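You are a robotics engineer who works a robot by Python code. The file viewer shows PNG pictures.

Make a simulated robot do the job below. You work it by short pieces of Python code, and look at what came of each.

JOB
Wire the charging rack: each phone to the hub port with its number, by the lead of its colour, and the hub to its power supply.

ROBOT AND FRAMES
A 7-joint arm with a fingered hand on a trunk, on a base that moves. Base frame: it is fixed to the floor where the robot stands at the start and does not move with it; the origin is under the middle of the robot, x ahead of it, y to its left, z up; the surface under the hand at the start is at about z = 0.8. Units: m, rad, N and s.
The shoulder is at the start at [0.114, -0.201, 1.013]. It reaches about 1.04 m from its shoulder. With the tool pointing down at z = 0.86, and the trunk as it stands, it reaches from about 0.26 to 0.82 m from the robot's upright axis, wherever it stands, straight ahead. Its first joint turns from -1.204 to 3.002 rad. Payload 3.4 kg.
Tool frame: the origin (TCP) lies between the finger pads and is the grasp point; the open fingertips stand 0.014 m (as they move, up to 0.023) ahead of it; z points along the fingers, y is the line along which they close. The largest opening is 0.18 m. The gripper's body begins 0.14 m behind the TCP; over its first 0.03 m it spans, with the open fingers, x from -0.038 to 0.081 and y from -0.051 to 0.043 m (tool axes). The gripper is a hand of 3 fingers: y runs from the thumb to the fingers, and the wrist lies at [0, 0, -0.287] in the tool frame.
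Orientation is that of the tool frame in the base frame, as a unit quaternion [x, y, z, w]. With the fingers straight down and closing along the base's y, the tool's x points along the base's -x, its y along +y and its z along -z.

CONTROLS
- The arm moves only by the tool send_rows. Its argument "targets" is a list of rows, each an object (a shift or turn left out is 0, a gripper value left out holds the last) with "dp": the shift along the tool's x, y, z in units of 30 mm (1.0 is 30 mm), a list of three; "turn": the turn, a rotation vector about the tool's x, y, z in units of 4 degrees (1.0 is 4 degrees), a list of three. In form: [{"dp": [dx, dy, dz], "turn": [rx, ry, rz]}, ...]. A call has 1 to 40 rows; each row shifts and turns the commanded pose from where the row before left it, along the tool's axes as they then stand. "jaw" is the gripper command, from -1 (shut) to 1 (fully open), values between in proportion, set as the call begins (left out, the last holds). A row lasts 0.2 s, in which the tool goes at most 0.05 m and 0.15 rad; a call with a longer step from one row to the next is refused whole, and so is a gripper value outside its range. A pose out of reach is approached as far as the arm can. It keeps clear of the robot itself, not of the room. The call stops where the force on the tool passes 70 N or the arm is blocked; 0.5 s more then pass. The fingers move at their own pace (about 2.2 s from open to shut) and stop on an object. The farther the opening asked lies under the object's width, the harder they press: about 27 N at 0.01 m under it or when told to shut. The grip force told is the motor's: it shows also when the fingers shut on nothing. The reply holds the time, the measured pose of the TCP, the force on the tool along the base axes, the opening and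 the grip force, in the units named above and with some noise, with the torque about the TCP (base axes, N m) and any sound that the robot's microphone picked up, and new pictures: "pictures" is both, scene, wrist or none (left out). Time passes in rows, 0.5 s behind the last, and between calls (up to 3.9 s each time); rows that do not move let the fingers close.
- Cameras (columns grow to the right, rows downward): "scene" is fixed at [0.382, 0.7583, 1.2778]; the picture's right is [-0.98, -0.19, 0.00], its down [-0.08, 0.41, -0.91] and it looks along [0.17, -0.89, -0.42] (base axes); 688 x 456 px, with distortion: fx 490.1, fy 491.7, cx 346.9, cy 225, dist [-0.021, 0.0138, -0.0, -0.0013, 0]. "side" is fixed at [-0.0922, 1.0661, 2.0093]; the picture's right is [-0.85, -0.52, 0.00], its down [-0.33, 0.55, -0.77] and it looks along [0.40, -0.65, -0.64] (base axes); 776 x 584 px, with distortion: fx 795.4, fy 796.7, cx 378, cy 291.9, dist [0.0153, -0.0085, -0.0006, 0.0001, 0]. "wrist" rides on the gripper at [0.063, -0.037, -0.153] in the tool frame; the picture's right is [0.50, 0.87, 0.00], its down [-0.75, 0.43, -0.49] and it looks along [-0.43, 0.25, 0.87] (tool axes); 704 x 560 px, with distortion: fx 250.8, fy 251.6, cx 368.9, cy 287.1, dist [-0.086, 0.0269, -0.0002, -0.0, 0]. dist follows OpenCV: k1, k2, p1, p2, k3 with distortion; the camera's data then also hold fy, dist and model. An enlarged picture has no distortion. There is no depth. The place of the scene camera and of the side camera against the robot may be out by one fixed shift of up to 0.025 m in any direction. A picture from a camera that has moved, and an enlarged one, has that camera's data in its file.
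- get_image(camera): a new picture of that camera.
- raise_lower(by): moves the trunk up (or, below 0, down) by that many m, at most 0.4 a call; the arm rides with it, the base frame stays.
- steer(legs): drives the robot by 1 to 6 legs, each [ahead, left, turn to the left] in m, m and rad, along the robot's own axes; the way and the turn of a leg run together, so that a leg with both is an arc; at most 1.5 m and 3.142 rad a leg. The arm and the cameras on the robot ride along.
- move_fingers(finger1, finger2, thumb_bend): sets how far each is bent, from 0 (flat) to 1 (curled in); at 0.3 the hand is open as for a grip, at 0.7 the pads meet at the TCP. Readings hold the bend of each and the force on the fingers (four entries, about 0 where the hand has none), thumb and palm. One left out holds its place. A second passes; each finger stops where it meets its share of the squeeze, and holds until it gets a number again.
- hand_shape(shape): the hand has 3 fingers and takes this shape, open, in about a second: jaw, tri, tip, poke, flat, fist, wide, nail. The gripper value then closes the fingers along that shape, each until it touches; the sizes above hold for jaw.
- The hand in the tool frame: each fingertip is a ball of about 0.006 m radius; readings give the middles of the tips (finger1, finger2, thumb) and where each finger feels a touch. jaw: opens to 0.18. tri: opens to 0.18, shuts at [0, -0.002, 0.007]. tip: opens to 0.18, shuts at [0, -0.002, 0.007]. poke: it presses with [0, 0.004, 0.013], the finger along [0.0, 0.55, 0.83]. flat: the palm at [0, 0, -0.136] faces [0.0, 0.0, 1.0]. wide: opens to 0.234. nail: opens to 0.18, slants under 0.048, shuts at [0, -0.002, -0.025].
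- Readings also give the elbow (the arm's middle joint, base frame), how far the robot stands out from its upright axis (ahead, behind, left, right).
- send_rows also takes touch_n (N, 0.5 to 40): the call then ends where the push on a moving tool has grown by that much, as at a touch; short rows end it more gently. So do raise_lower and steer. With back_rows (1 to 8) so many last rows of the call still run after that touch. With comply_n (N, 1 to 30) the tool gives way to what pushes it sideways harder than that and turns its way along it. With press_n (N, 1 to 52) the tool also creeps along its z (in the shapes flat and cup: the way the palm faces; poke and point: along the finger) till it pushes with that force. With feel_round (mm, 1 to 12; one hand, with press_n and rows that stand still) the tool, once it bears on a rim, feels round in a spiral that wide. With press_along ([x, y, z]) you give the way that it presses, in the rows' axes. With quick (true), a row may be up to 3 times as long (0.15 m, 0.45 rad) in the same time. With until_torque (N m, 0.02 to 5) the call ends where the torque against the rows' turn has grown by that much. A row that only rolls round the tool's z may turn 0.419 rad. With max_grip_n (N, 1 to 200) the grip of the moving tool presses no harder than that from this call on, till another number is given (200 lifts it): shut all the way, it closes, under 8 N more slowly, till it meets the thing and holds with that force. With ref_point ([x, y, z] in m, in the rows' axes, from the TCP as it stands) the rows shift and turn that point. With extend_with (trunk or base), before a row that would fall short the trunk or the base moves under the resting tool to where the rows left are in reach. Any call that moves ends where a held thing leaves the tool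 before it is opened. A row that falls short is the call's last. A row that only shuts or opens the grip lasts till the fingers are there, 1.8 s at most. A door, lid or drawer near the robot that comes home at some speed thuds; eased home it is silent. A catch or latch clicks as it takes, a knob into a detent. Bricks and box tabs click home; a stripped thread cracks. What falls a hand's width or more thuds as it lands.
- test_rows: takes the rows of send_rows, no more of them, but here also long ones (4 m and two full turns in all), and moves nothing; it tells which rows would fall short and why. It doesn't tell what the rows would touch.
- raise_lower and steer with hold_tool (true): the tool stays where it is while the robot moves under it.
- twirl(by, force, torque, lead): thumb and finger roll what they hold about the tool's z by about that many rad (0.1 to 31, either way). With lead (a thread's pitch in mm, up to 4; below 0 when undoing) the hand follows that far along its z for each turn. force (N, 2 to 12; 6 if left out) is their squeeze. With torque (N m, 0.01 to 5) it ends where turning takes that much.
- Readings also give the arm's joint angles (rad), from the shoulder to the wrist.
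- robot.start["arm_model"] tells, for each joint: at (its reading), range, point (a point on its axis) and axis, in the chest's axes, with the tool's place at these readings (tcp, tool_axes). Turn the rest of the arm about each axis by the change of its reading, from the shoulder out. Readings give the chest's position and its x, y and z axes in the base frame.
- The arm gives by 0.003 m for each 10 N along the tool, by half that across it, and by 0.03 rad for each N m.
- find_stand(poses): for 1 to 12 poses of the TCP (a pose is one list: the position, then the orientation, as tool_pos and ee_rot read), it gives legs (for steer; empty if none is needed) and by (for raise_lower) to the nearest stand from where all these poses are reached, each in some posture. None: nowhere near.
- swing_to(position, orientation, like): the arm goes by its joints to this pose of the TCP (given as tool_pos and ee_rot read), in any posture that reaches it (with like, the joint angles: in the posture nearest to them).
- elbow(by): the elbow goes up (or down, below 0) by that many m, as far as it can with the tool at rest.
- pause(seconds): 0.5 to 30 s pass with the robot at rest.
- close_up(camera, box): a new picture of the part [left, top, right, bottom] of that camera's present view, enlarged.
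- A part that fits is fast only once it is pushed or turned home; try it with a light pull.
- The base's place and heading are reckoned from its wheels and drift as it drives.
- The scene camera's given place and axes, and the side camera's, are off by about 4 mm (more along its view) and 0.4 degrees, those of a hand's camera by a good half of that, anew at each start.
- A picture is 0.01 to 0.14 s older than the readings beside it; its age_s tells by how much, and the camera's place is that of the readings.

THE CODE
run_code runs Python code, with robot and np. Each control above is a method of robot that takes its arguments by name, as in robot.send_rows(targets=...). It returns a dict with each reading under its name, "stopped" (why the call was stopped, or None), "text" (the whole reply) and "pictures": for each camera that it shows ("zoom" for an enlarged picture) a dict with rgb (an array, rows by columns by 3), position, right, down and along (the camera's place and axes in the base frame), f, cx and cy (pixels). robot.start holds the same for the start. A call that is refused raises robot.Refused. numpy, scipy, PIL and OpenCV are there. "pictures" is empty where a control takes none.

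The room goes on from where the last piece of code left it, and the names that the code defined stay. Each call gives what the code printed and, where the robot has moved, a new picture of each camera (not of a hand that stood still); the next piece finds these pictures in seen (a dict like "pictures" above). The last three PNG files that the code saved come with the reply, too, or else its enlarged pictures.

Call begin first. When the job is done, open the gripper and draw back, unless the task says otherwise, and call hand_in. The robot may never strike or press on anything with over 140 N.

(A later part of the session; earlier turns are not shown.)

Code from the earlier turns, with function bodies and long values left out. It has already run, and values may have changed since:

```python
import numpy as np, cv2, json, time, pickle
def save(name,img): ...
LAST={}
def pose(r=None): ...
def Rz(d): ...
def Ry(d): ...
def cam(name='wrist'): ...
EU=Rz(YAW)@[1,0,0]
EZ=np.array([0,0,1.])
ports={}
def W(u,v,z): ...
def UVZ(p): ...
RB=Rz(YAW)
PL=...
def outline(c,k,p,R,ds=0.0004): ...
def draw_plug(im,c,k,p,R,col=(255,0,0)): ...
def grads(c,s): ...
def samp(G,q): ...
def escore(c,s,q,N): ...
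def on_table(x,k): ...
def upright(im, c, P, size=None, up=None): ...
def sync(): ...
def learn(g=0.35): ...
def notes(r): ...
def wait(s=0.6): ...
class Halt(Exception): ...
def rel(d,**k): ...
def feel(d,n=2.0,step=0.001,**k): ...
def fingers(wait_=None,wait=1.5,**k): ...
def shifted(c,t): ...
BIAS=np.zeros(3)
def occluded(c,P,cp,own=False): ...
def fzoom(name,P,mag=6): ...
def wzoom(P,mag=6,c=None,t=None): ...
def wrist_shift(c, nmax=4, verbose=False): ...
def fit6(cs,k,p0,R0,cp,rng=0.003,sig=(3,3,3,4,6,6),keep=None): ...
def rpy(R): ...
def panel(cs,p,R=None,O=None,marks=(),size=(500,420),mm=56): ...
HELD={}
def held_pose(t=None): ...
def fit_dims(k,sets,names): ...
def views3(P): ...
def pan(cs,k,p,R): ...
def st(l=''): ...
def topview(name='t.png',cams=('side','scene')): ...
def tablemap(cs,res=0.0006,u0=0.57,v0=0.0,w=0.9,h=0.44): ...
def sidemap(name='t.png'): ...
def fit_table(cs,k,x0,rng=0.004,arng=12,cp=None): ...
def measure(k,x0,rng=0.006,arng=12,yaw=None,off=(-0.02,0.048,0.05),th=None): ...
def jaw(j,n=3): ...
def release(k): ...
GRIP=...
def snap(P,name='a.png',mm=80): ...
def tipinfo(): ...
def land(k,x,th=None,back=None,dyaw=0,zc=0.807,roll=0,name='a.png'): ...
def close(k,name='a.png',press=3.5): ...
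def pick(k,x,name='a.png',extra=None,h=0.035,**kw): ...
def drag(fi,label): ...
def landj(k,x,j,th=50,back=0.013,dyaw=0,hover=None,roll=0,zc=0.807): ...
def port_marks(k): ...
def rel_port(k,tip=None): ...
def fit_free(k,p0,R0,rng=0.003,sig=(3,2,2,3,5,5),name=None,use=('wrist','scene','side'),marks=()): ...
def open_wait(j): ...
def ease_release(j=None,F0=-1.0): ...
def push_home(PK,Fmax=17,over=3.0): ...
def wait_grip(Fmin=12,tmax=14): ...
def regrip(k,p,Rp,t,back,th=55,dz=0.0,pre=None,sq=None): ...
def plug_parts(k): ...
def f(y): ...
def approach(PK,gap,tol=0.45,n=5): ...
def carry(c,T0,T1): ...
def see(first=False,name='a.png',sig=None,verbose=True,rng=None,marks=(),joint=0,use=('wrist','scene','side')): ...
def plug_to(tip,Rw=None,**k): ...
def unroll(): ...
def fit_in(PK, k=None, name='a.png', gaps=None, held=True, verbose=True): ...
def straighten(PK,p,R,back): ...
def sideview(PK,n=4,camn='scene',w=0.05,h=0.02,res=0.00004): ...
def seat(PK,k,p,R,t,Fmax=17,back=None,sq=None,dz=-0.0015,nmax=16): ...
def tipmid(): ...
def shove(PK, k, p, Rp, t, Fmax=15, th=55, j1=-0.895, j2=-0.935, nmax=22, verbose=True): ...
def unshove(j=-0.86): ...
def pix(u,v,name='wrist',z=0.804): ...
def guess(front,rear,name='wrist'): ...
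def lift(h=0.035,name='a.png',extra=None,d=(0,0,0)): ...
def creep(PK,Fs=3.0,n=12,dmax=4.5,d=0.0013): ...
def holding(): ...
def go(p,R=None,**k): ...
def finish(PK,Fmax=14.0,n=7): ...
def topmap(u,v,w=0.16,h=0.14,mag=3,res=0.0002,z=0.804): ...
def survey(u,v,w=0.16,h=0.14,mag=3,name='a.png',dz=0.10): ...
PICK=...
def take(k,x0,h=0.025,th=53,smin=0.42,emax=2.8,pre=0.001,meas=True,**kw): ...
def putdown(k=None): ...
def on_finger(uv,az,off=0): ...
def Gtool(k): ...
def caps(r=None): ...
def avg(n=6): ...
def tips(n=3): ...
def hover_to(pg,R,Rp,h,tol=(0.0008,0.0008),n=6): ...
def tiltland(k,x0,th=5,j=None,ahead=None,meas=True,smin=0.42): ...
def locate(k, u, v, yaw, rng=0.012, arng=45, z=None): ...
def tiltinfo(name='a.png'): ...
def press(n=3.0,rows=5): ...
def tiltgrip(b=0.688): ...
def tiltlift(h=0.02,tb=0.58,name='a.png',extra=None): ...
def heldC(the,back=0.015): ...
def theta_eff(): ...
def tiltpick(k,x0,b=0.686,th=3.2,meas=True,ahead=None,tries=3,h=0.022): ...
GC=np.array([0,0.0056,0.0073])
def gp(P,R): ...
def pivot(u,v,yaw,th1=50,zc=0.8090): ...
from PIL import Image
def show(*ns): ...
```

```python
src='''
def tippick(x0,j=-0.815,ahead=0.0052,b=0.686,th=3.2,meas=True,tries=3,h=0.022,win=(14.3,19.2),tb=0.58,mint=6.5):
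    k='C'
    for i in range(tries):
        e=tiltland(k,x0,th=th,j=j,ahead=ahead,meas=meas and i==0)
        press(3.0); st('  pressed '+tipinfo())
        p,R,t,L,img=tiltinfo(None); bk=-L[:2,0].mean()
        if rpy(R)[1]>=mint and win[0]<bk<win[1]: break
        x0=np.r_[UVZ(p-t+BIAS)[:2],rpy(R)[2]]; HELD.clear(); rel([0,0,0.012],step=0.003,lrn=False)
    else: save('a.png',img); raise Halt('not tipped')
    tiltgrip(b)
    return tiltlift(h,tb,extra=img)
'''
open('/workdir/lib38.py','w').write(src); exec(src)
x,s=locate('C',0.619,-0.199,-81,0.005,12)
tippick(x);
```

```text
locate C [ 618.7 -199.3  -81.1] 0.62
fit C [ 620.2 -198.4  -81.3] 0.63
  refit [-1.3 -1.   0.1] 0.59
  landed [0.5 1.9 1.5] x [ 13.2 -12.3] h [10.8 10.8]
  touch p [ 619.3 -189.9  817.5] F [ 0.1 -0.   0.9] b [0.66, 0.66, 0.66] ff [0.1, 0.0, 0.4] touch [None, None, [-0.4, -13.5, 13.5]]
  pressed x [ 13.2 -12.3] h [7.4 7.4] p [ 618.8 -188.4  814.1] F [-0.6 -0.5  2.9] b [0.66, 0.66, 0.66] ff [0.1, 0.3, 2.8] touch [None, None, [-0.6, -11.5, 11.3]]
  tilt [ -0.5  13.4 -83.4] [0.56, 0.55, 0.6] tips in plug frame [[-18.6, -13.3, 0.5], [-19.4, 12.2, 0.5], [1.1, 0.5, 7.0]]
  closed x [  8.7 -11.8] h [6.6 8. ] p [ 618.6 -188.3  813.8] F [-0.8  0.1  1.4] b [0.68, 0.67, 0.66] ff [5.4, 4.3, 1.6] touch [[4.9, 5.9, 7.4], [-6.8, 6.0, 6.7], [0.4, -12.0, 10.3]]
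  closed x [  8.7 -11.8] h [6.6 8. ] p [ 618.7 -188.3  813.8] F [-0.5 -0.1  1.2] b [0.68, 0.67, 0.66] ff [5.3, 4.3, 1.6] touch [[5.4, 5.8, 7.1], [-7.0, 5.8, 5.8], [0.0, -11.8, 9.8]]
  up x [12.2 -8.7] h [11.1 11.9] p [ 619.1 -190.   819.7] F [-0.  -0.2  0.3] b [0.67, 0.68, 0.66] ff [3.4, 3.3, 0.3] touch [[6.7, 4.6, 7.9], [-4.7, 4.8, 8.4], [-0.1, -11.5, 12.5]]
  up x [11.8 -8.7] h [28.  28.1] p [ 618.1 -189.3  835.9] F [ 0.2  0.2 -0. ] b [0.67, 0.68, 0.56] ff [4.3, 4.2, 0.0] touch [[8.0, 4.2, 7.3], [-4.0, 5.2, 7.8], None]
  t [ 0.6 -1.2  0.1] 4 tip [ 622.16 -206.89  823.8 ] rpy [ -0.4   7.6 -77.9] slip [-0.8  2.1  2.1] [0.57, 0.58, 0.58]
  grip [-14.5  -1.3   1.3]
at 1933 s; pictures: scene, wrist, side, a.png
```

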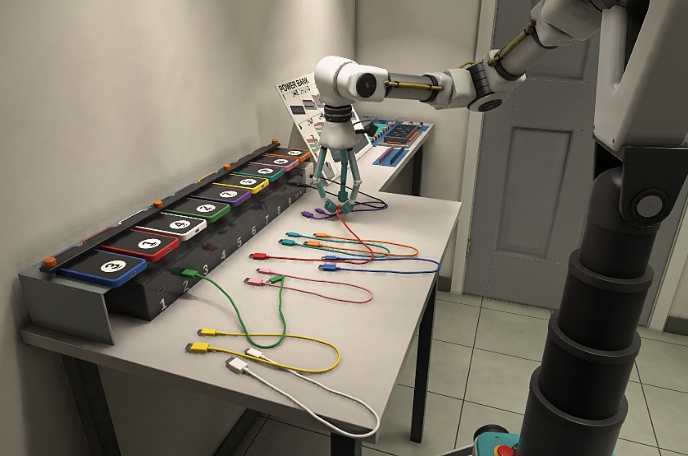

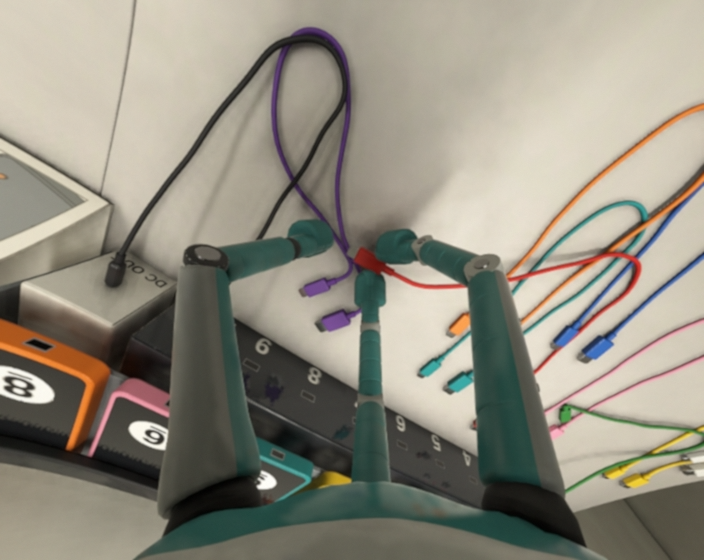

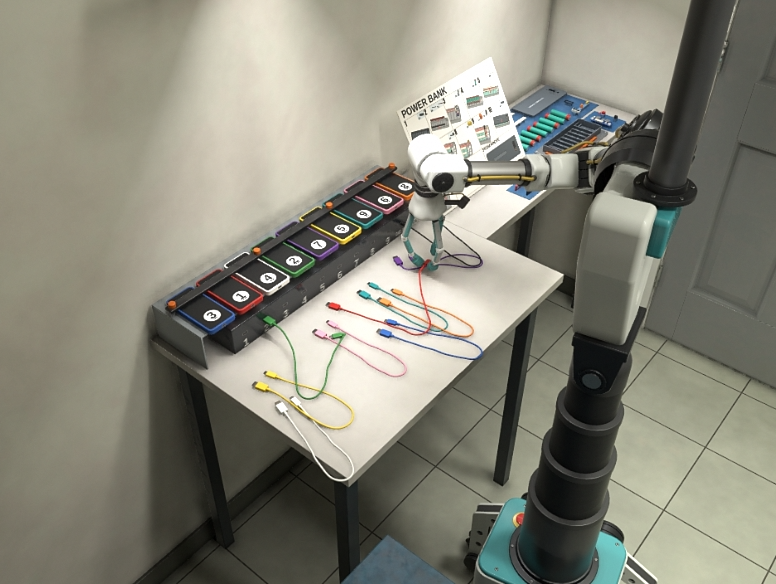

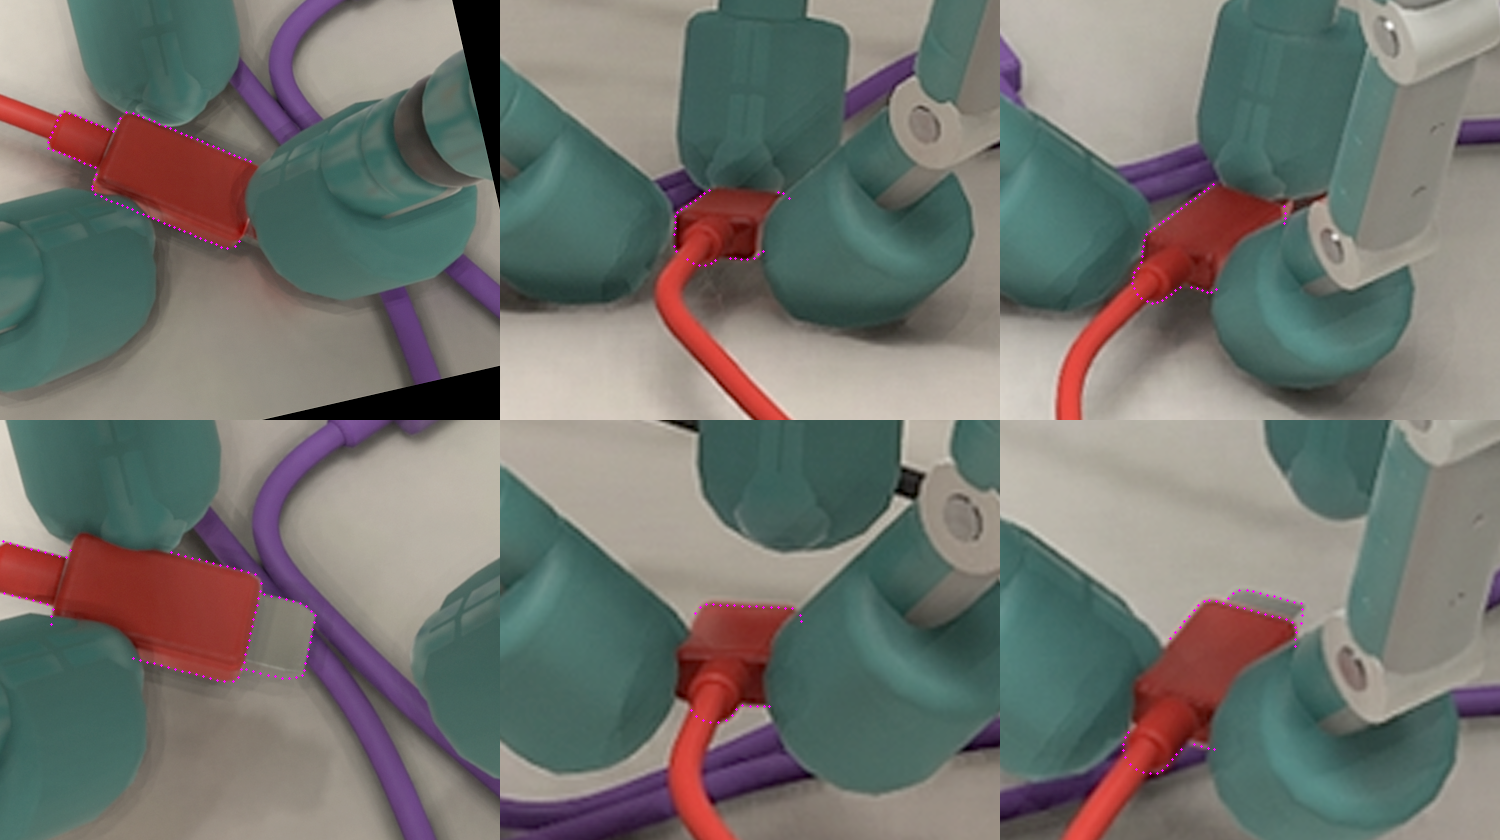

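```python
print(UVZ(pose()[0])*1000, theta_eff())
pivot(0.615,-0.140,-30,53)
heldC(38);
```

```text
[ 618.0727 -189.3226  835.9   ] 10.711720444022761
  pivoted x [ 10.5 -11.9] h [7.5 7.5] p [ 611.8 -139.   816.5] F [-0.2  0.4  0.6] b [0.68, 0.67, 0.56] ff [3.8, 3.9, 0.0] touch [[4.3, 4.7, 8.8], [-7.1, 5.0, 9.4], None]
  t [1.  1.6 1.4] 4 tip [ 635.56 -150.23  840.38] rpy [  2.6 -29.2 -31.4] slip [ 1.6 -0.3  4.6] [0.55, 0.67, 0.65]
  grip [-15.5   0.3   1.6] theta 23.8
at 1949 s; pictures: scene, wrist, side, 3142_zoom.png, 3143_zoom.png, 3144_zoom.png
```

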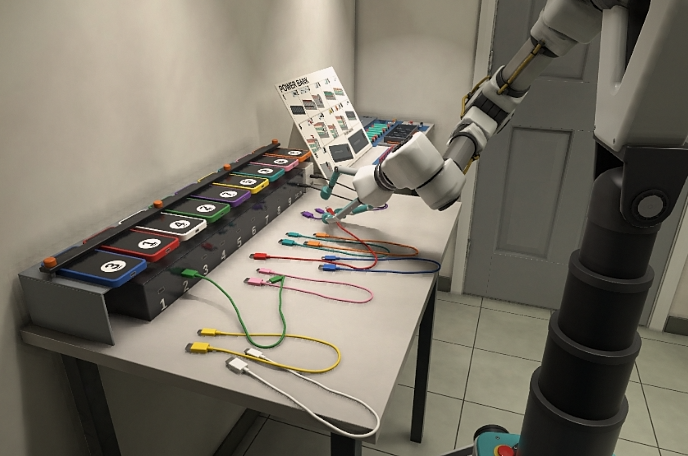

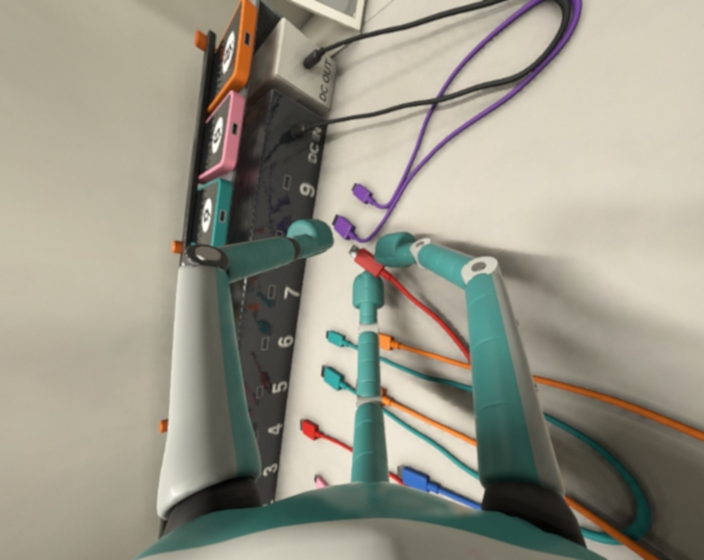

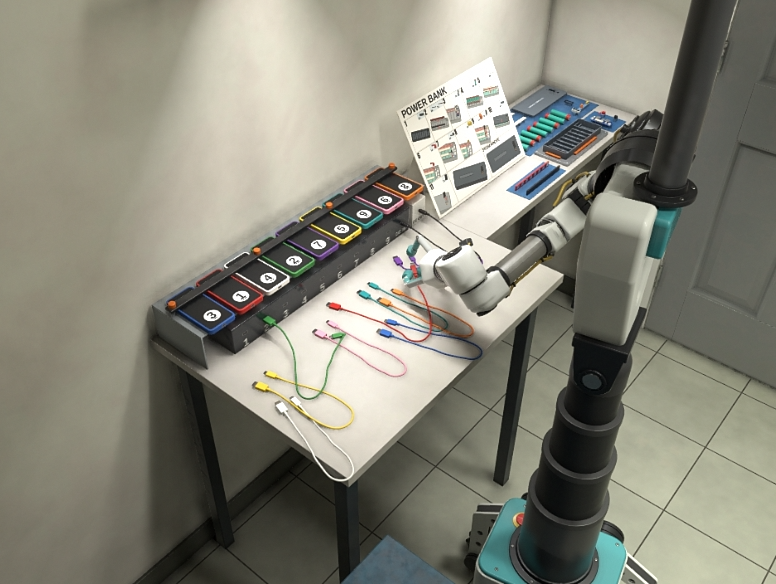

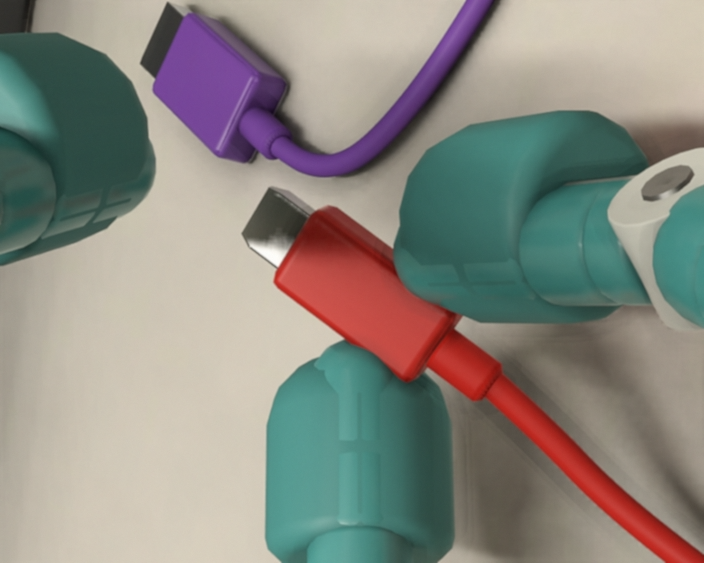

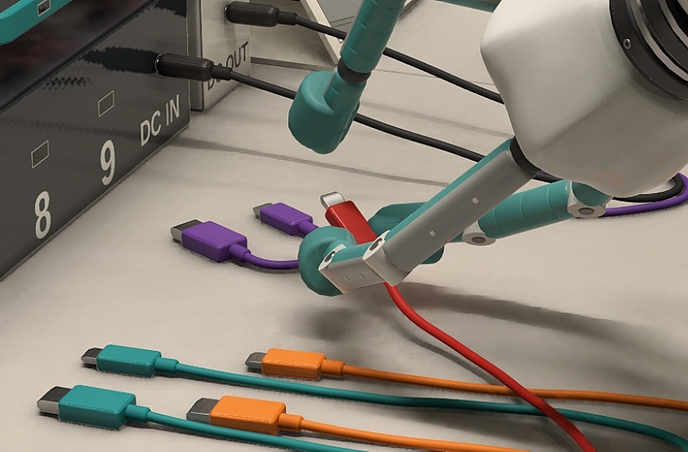

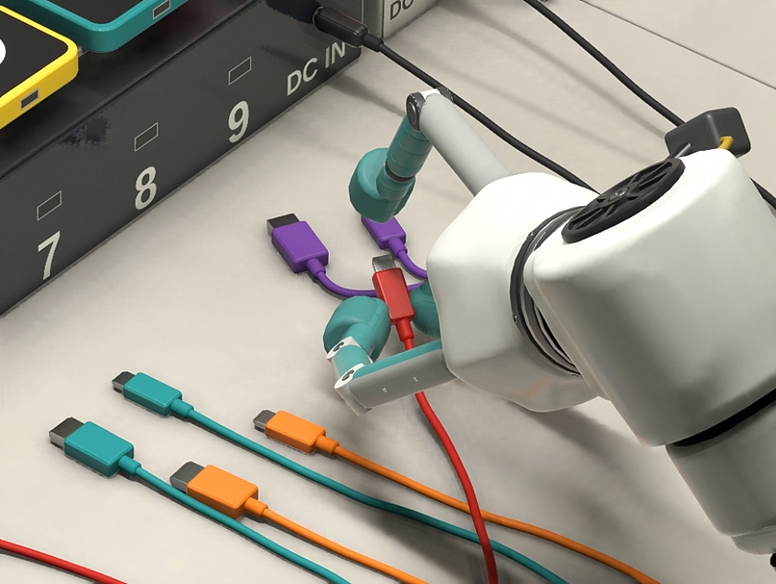

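```python
for i in range(2):
    wait(3.0); see(False,sig=(1.5,1,1,2,8,3)); print(theta_eff()); st(tipinfo())
```

```text
t [1.  1.6 1.4] 4 tip [ 635.52 -150.27  840.43] rpy [  3.8 -29.2 -31.4] slip [-0.  -0.   0.1] [0.55, 0.67, 0.65]
23.76795295539002
x [ 10.5 -11.9] h [29.9 29.9] p [ 613.5 -139.8  838.9] F [ 0.  0. -0.] b [0.68, 0.67, 0.56] ff [3.7, 3.8, 0.0] touch [[5.0, 5.0, 9.0], [-7.1, 4.7, 8.8], None]
  t [1.  1.6 1.4] 4 tip [ 635.57 -150.27  840.39] rpy [  4.6 -29.3 -31.4] slip [ 0.   0.  -0.1] [0.55, 0.67, 0.65]
23.742027778046104
x [ 10.5 -11.9] h [29.9 29.9] p [ 613.5 -139.8  838.9] F [-0.1  0.  -0.1] b [0.68, 0.67, 0.56] ff [3.8, 3.7, 0.0] touch [[4.6, 5.1, 9.1], [-6.6, 5.2, 9.9], None]
at 1955 s; pictures: scene, wrist, side, a.png
```

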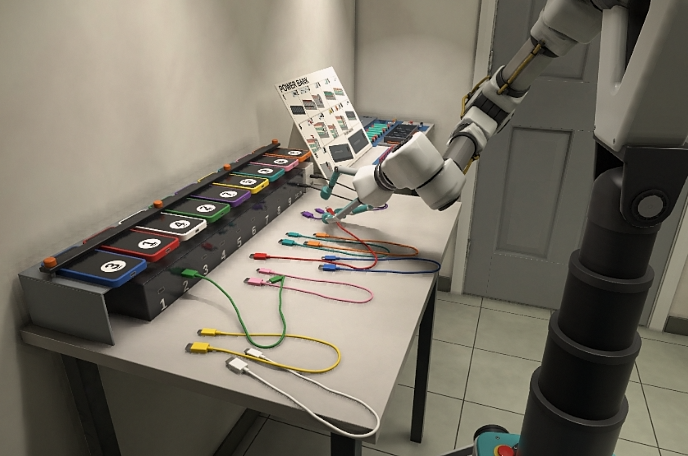

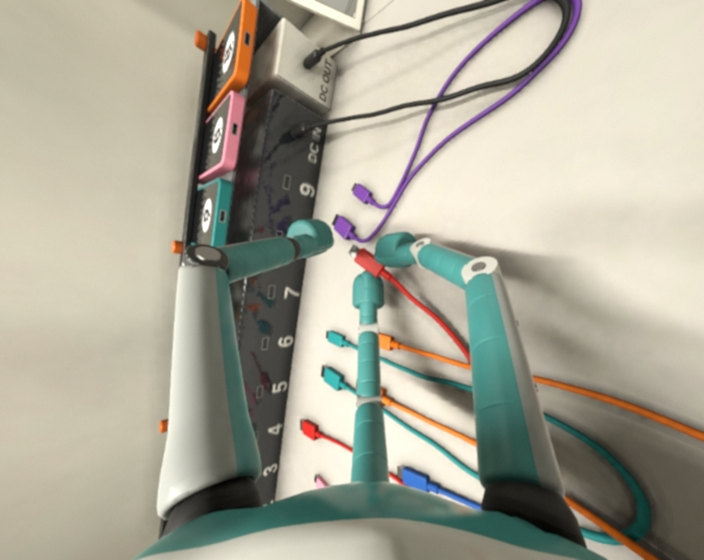

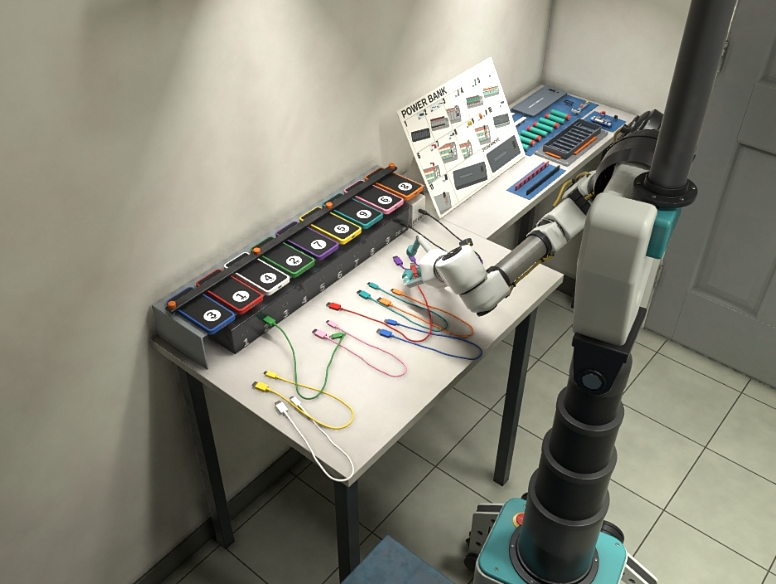

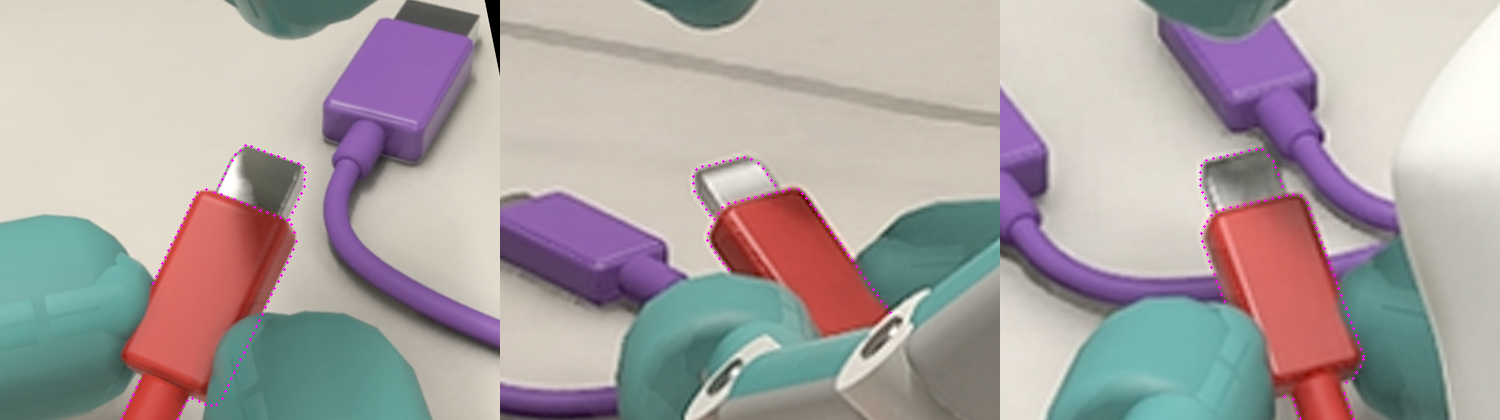

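```python
print([k for k in ports])
PK=[k for k in ports if 'red' in k.lower()][0]; print(PK,UVZ(ports[PK]))
plug_to(W(0.64,-0.12,0.90),RB@Rz(-15),step=0.01,w=0); st()
plug_to(W(0.68,0.02,0.95),step=0.012,w=0); st()
plug_to(W(0.70,0.2372,0.93),step=0.012); st()
plug_to(ports[PK]-0.04*EU,step=0.008)
see(True,marks=[port_marks(PK)],sig=(2,2,2,3,8,5)); print(theta_eff()); st(tipinfo())
```

```text
['H1', 'H2', 'H3', 'H4', 'H5', 'H6', 'H7', 'H8', 'H9', 'blue', 'red', 'white', 'green', 'purple', 'yellow', 'teal', 'pink', 'orange', 'DCIN', 'DCOUT']
red [0.759  0.2372 0.8973]
 p [ 619.4 -116.7  910.2] F [-0.4 -0.3  0.4] b [0.68, 0.67, 0.56] ff [3.7, 3.7, 0.1] touch [[4.6, 5.0, 8.7], [-7.3, 4.8, 9.3], None]
 p [656.6  19.5 959.8] F [ 0.7 -0.3 -0.4] b [0.68, 0.67, 0.56] ff [3.8, 3.8, 0.0] touch [[4.8, 4.9, 8.4], [-7.0, 5.7, 8.8], None]
 p [676.6 236.7 941.8] F [-0.2 -0.1 -0.2] b [0.68, 0.67, 0.56] ff [3.8, 3.8, 0.1] touch [[5.3, 4.5, 9.2], [-6.4, 5.3, 9.1], None]
  t [1.5 1.1 1.4] 2 tip [718.87 237.75 902.  ] rpy [ -0.3 -10.3   1.4] slip [ 1.1 -0.   2.8] [0.55, 0.55, 0.59]
13.29253203455268
x [ 10.5 -11.9] h [99.  97.9] p [695.7 236.8 908.3] F [ 0.1  0.1 -0.2] b [0.68, 0.67, 0.56] ff [3.8, 3.8, 0.0] touch [[5.7, 5.5, 9.0], [-7.0, 5.2, 9.4], None]
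at 1967 s; pictures: scene, wrist, side, a.png
```

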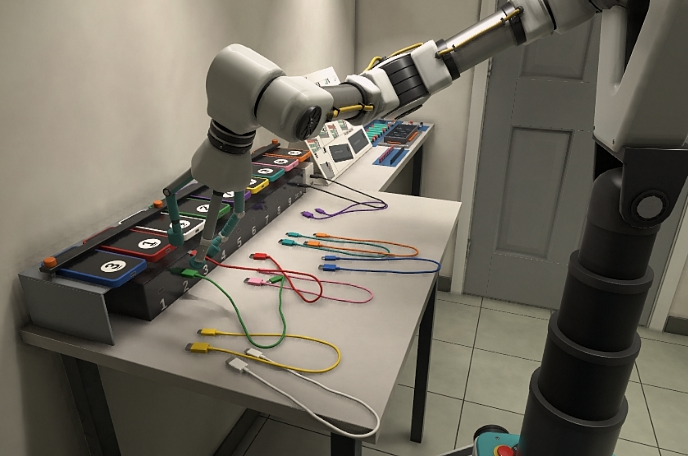

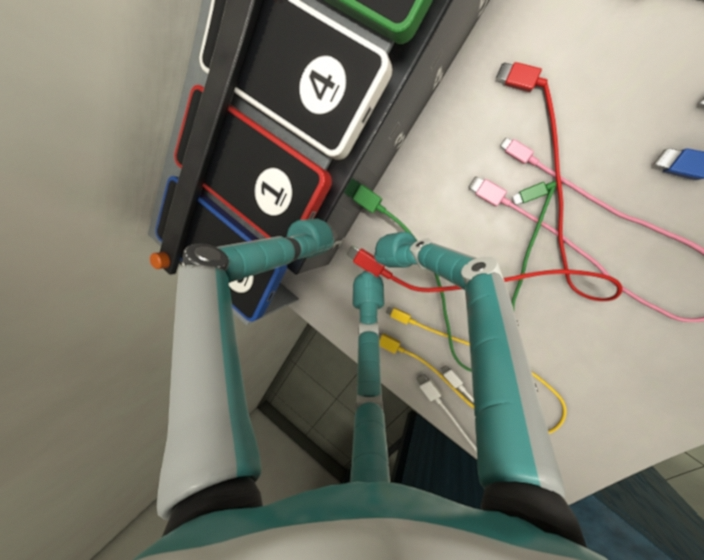

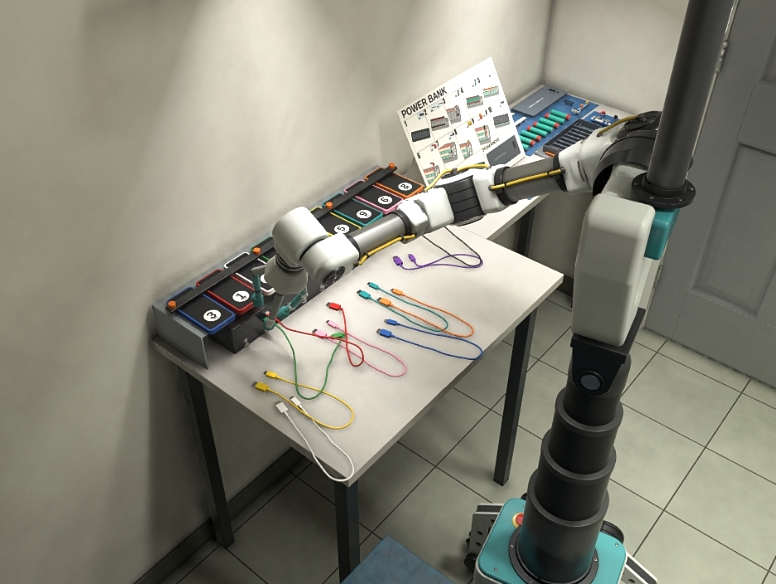

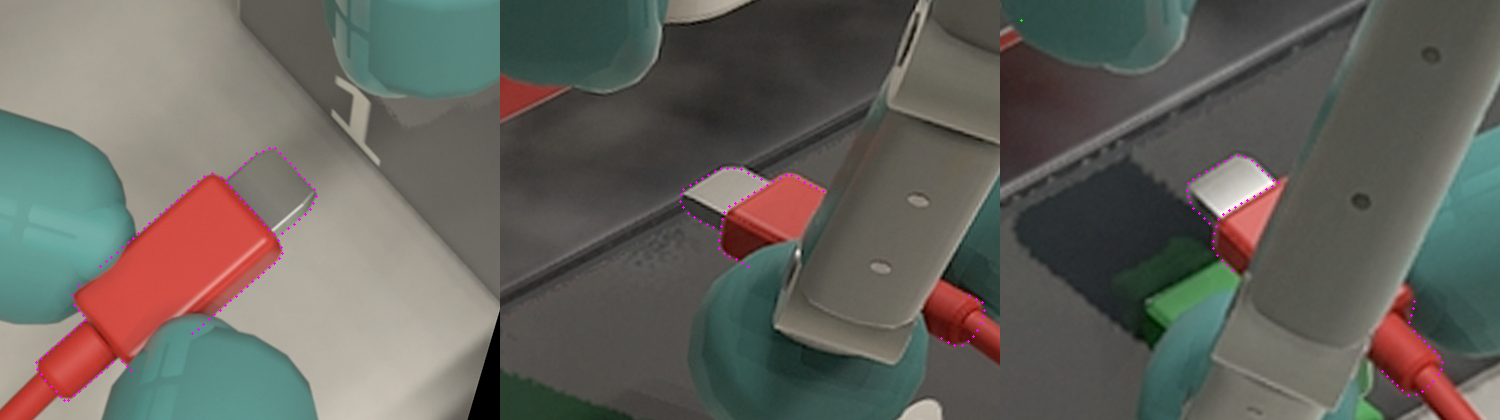

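```python
fingers(thumb_bend=0.40,wait=0.5)
plug_to(ports[PK]-0.065*EU+0.004*EZ,RB@Ry(-6),step=0.006,w=0)
plug_to(ports[PK]-0.065*EU+0.002*EZ,RB@Ry(-2),step=0.006)
see(True,marks=[port_marks(PK)],sig=(2,2,2,3,8,5),rng=0.002); print(theta_eff()); st(tipinfo())
def thumbh():
    p,R=pose(); T=np.array(LAST['fingertips'][2]); q=UVZ(p+HELD.get('t',BIAS)+R@(T+[0,0,0.0075])); return np.round((q-UVZ(ports[PK]))*1000,1)
print(thumbh())
```

```text
t [1.4 0.6 0.8] 4 tip [693.53 235.75 899.42] rpy [ 0.4 -6.4 -1.8] slip [ 1.   1.5 -1.4] [0.53, 0.51, 0.67]
9.043284955153414
x [  9.7 -11.2] h [99.2 99.7] p [670.8 234.5 910.1] F [ 0.1 -0.3 -0.3] b [0.67, 0.67, 0.39] ff [3.7, 3.6, 0.0] touch [[5.1, 5.7, 10.0], [-7.1, 5.2, 9.9], None]
[-11.7  -0.9  18.5]
at 1971 s; pictures: scene, wrist, side, a.png
```

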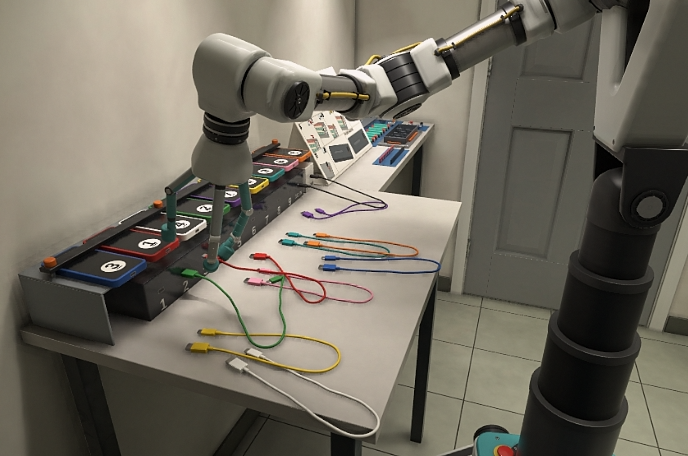

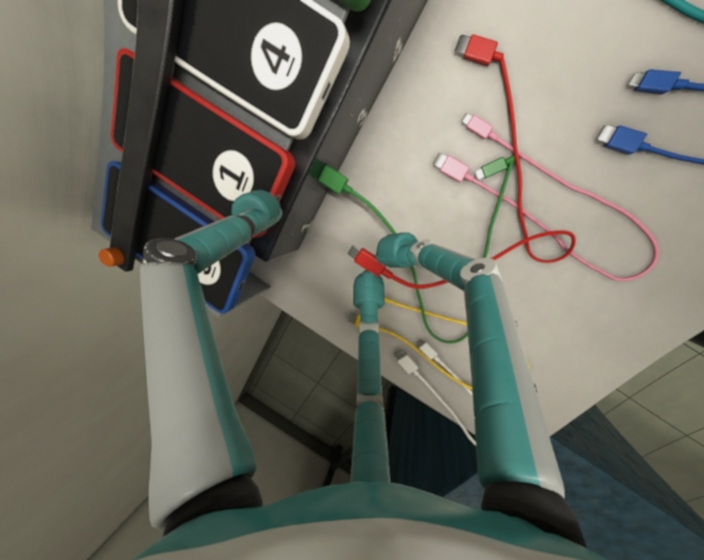

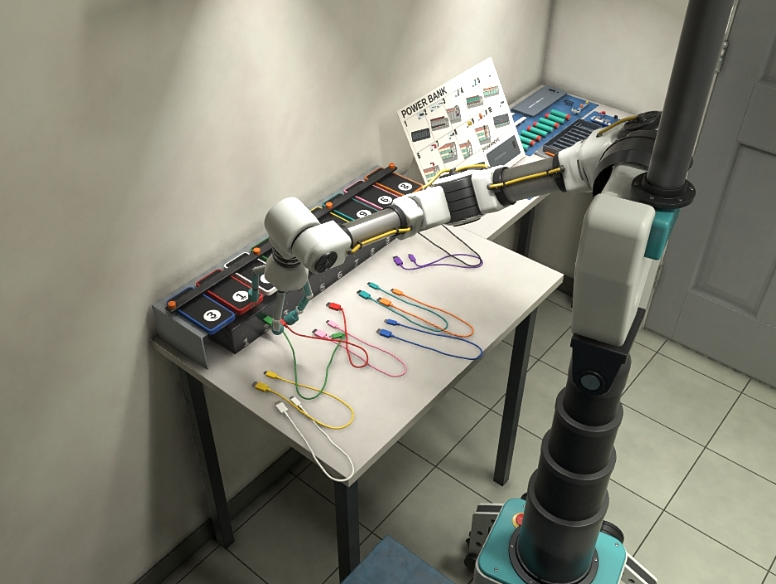

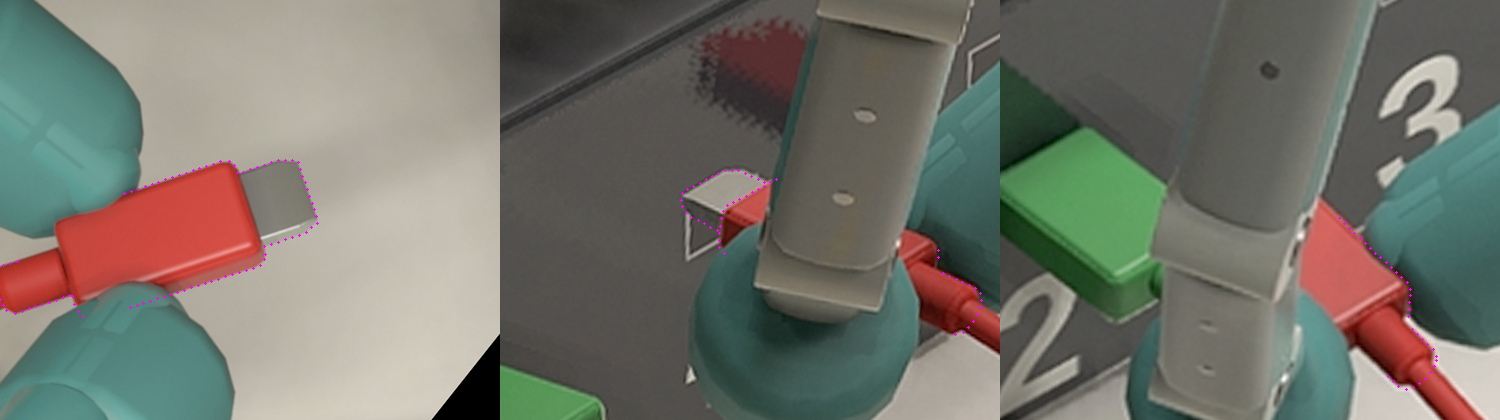

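```python
Rw=RB@Ry(-3)
plug_to(ports[PK]-0.03*EU+0.002*EZ,Rw,step=0.006,w=0); print(thumbh())
plug_to(ports[PK]-0.012*EU,Rw,step=0.004); print(thumbh())
see(False,marks=[port_marks(PK)],sig=(2,1.5,1.5,3,6,4),rng=0.0018); print(theta_eff()); st(tipinfo())
c=cam(); wrist_shift(c,verbose=True)
```

```text
[25.   3.6 15.5]
[43.8  3.6 13.3]
no sockets seen
  t [1.4 0.6 0.8] 0 tip [746.36 237.28 898.36] rpy [ 0.7 -4.2 -0.3] slip [-1.8 -1.1  1.1] [0.49, 0.57, 0.66]
7.930650069885903
x [  9.7 -11.2] h [98.6 98.8] p [726.2 236.6 909.2] F [-0.3  0.4 -0. ] b [0.67, 0.67, 0.39] ff [3.7, 3.6, 0.1] touch [[4.9, 6.1, 9.9], [-7.2, 5.1, 10.0], None]
no sockets seen
at 1975 s; pictures: scene, wrist, side, a.png
```

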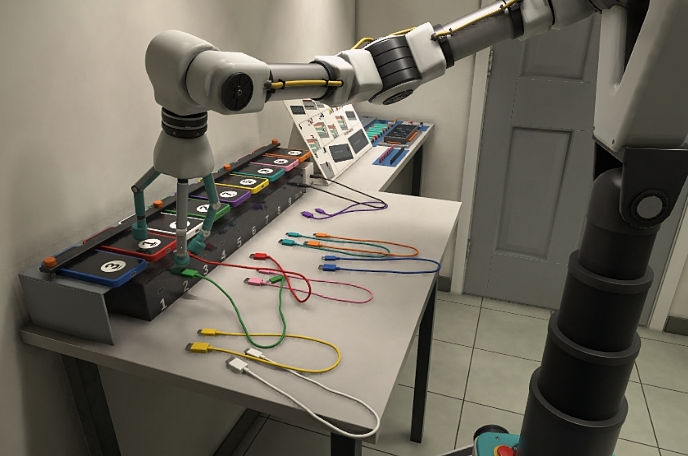

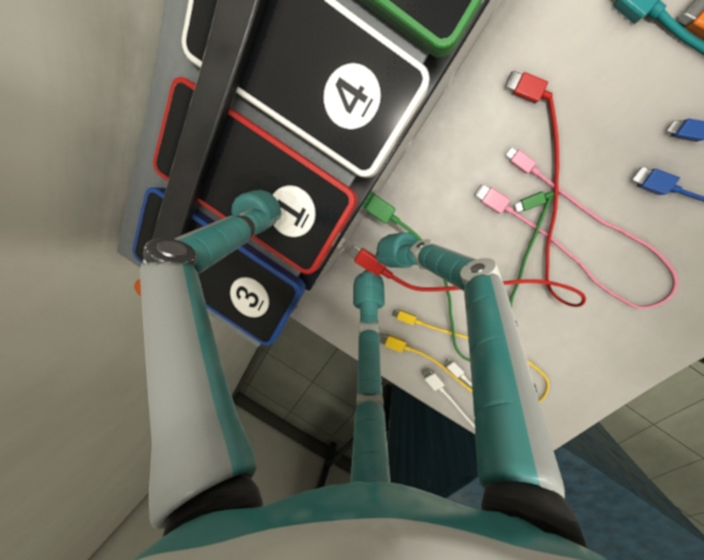

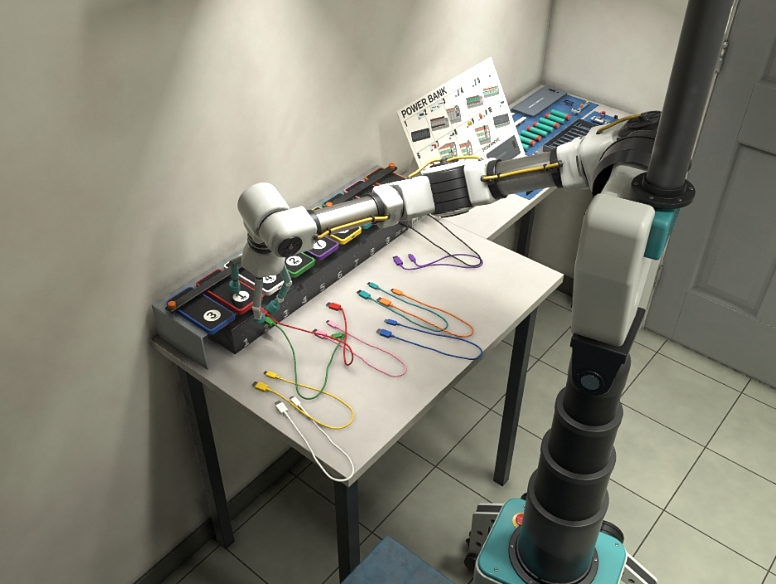

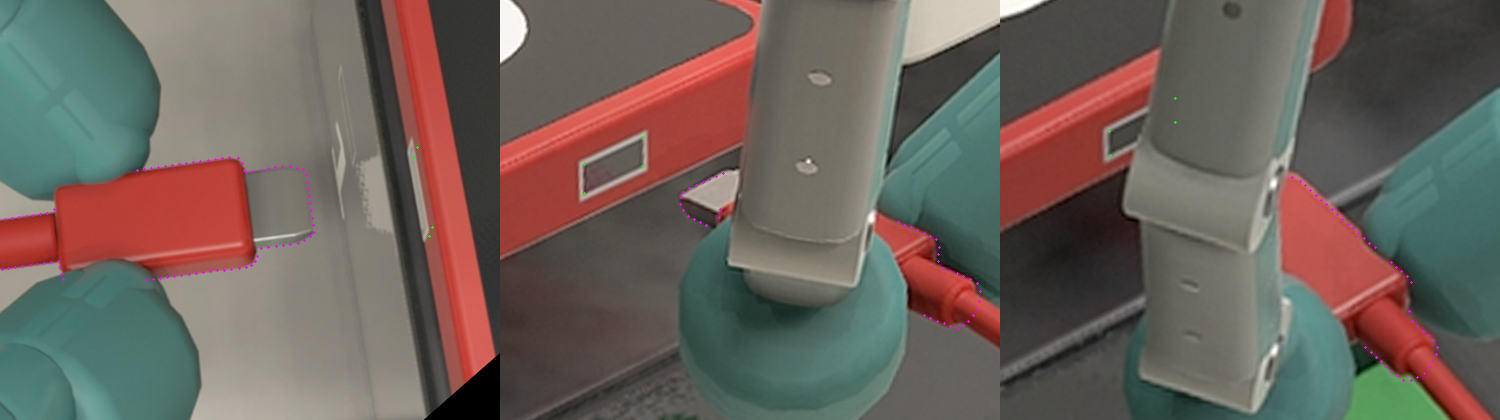

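```python
src='''
def approachC(PK,gap,Rw,tol=0.4,n=6,dz=0.0,dv=0.0):
    for i in range(n):
        plug_to(ports[PK]-(gap+0.0008*(i%2))*EU+W(0,dv,dz),Rw,step=0.004); e=rel_port(PK)
        if max(abs(e[1]-dv*1000),abs(e[2]-dz*1000))<tol: break
    print('  approach',np.round(e,2),'tries',i+1)
    return e
def thumbh():
    p,R=pose(); T=np.array(LAST['fingertips'][2]); q=UVZ(p+HELD.get('t',BIAS)+R@(T+[0,0,0.0075])); return np.round((q-UVZ(ports[PK]))*1000,1)
'''
open('/workdir/lib39.py','w').write(src); exec(src)
approachC(PK,0.003,Rw)
see(False,marks=[port_marks(PK)],sig=(1.5,1,1,3,4,3),rng=0.0012); print(theta_eff(),thumbh(),rel_port(PK)); st(tipinfo())
```

```text
approach [-3.69 -0.18 -0.04] tries 1
no sockets seen
  t [1.4 0.6 0.8] 0 tip [755.91 237.22 897.17] rpy [-0.9 -3.3 -0. ] slip [ 0.6  0.2 -0.2] [0.55, 0.52, 0.62]
7.3622954797621585 [53.   3.7 10.6] [-3.0719  0.0169 -0.1282]
x [  9.7 -11.2] h [98.2 98.2] p [735.4 236.4 908.6] F [-0.1  0.  -0.1] b [0.67, 0.67, 0.39] ff [3.7, 3.6, 0.0] touch [[5.2, 5.3, 9.7], [-7.4, 4.6, 9.9], None]
at 1977 s; pictures: scene, wrist, side, a.png
```

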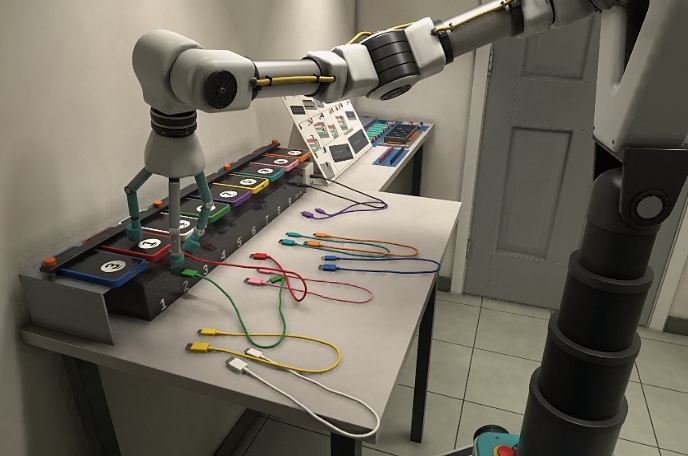

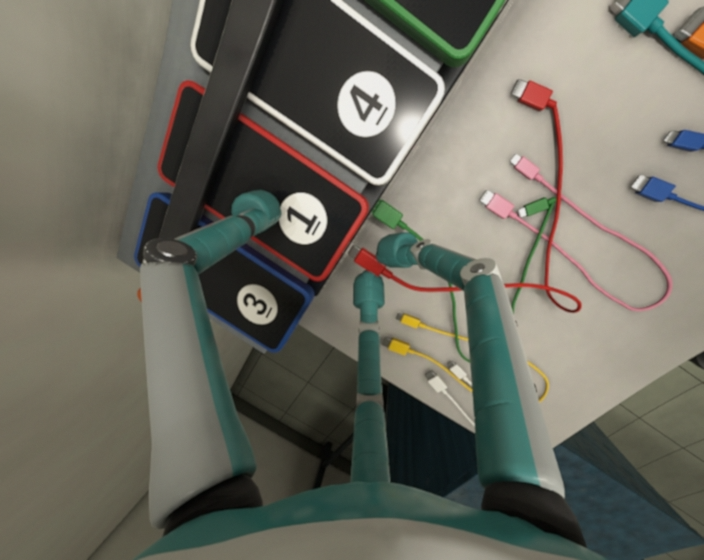

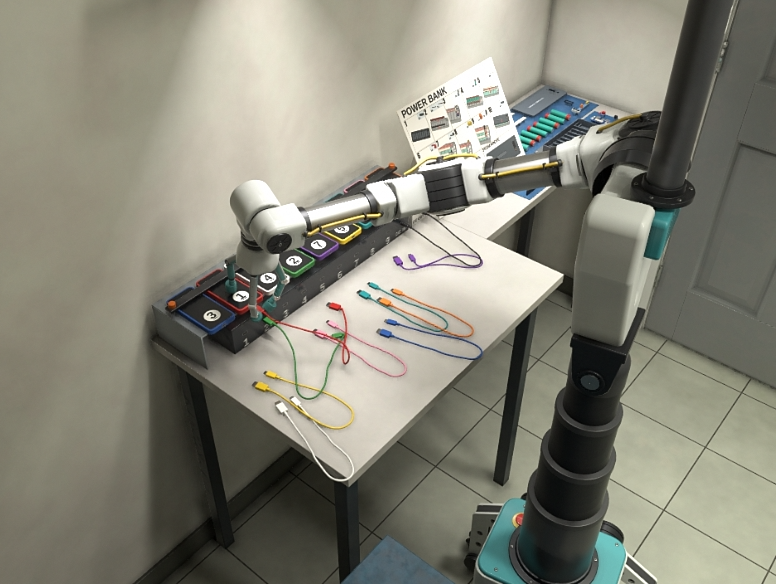

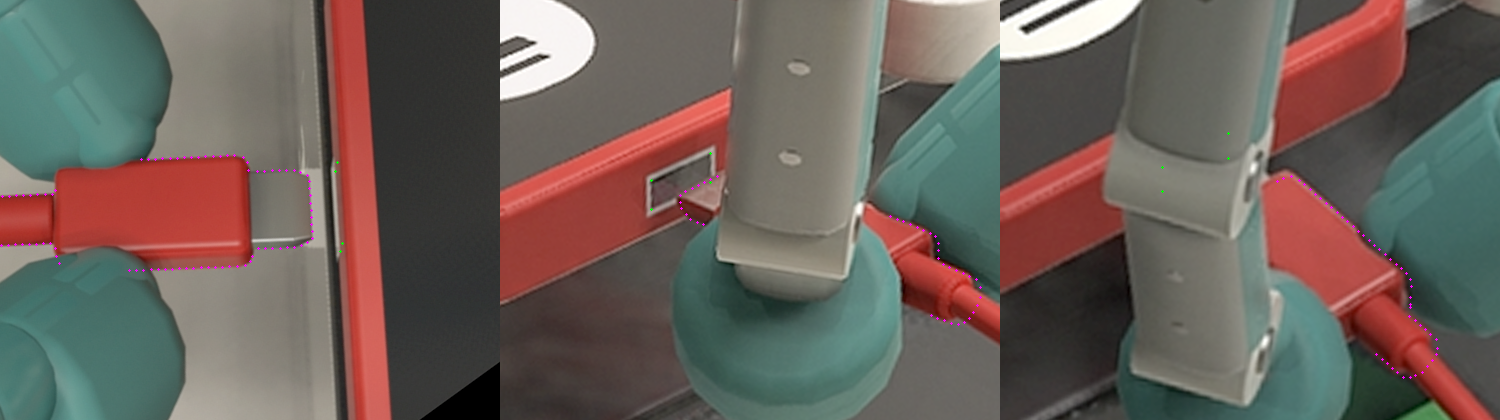

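```python
e,F=creep(PK,1.6,n=10,dmax=6.5,d=0.0011); st(tipinfo()); print(thumbh())
p,R,t,img=fit_in(PK); print(theta_eff())
```

```text
creep [(-0.1, -0.1, 0.5, -0.6), (-1.2, 0.9, -0.6, -1.4), (0.5, 0.4, 0.7, -1.6), (0.9, -1.1, -0.5, -1.2), (1.9, 0.1, -1.0, -2.9)]
x [ 10.4 -11.5] h [97.7 96.3] p [740.4 236.4 907.8] F [-2.9  0.2  0.2] b [0.67, 0.67, 0.39] ff [3.8, 3.9, 0.0] touch [[4.8, 7.5, 10.0], [-6.6, 6.8, 9.5], None]
[58.   3.8  9.7]
no sockets seen
  in red front [-6.57  0.61 -0.4 ] rpy [-0.3 -6.  -1.5] [0.48, 0.6, 0.64] t [1.4 0.6 0.8]
4.6176673631565786
at 1982 s; pictures: scene, wrist, side, a.png
```

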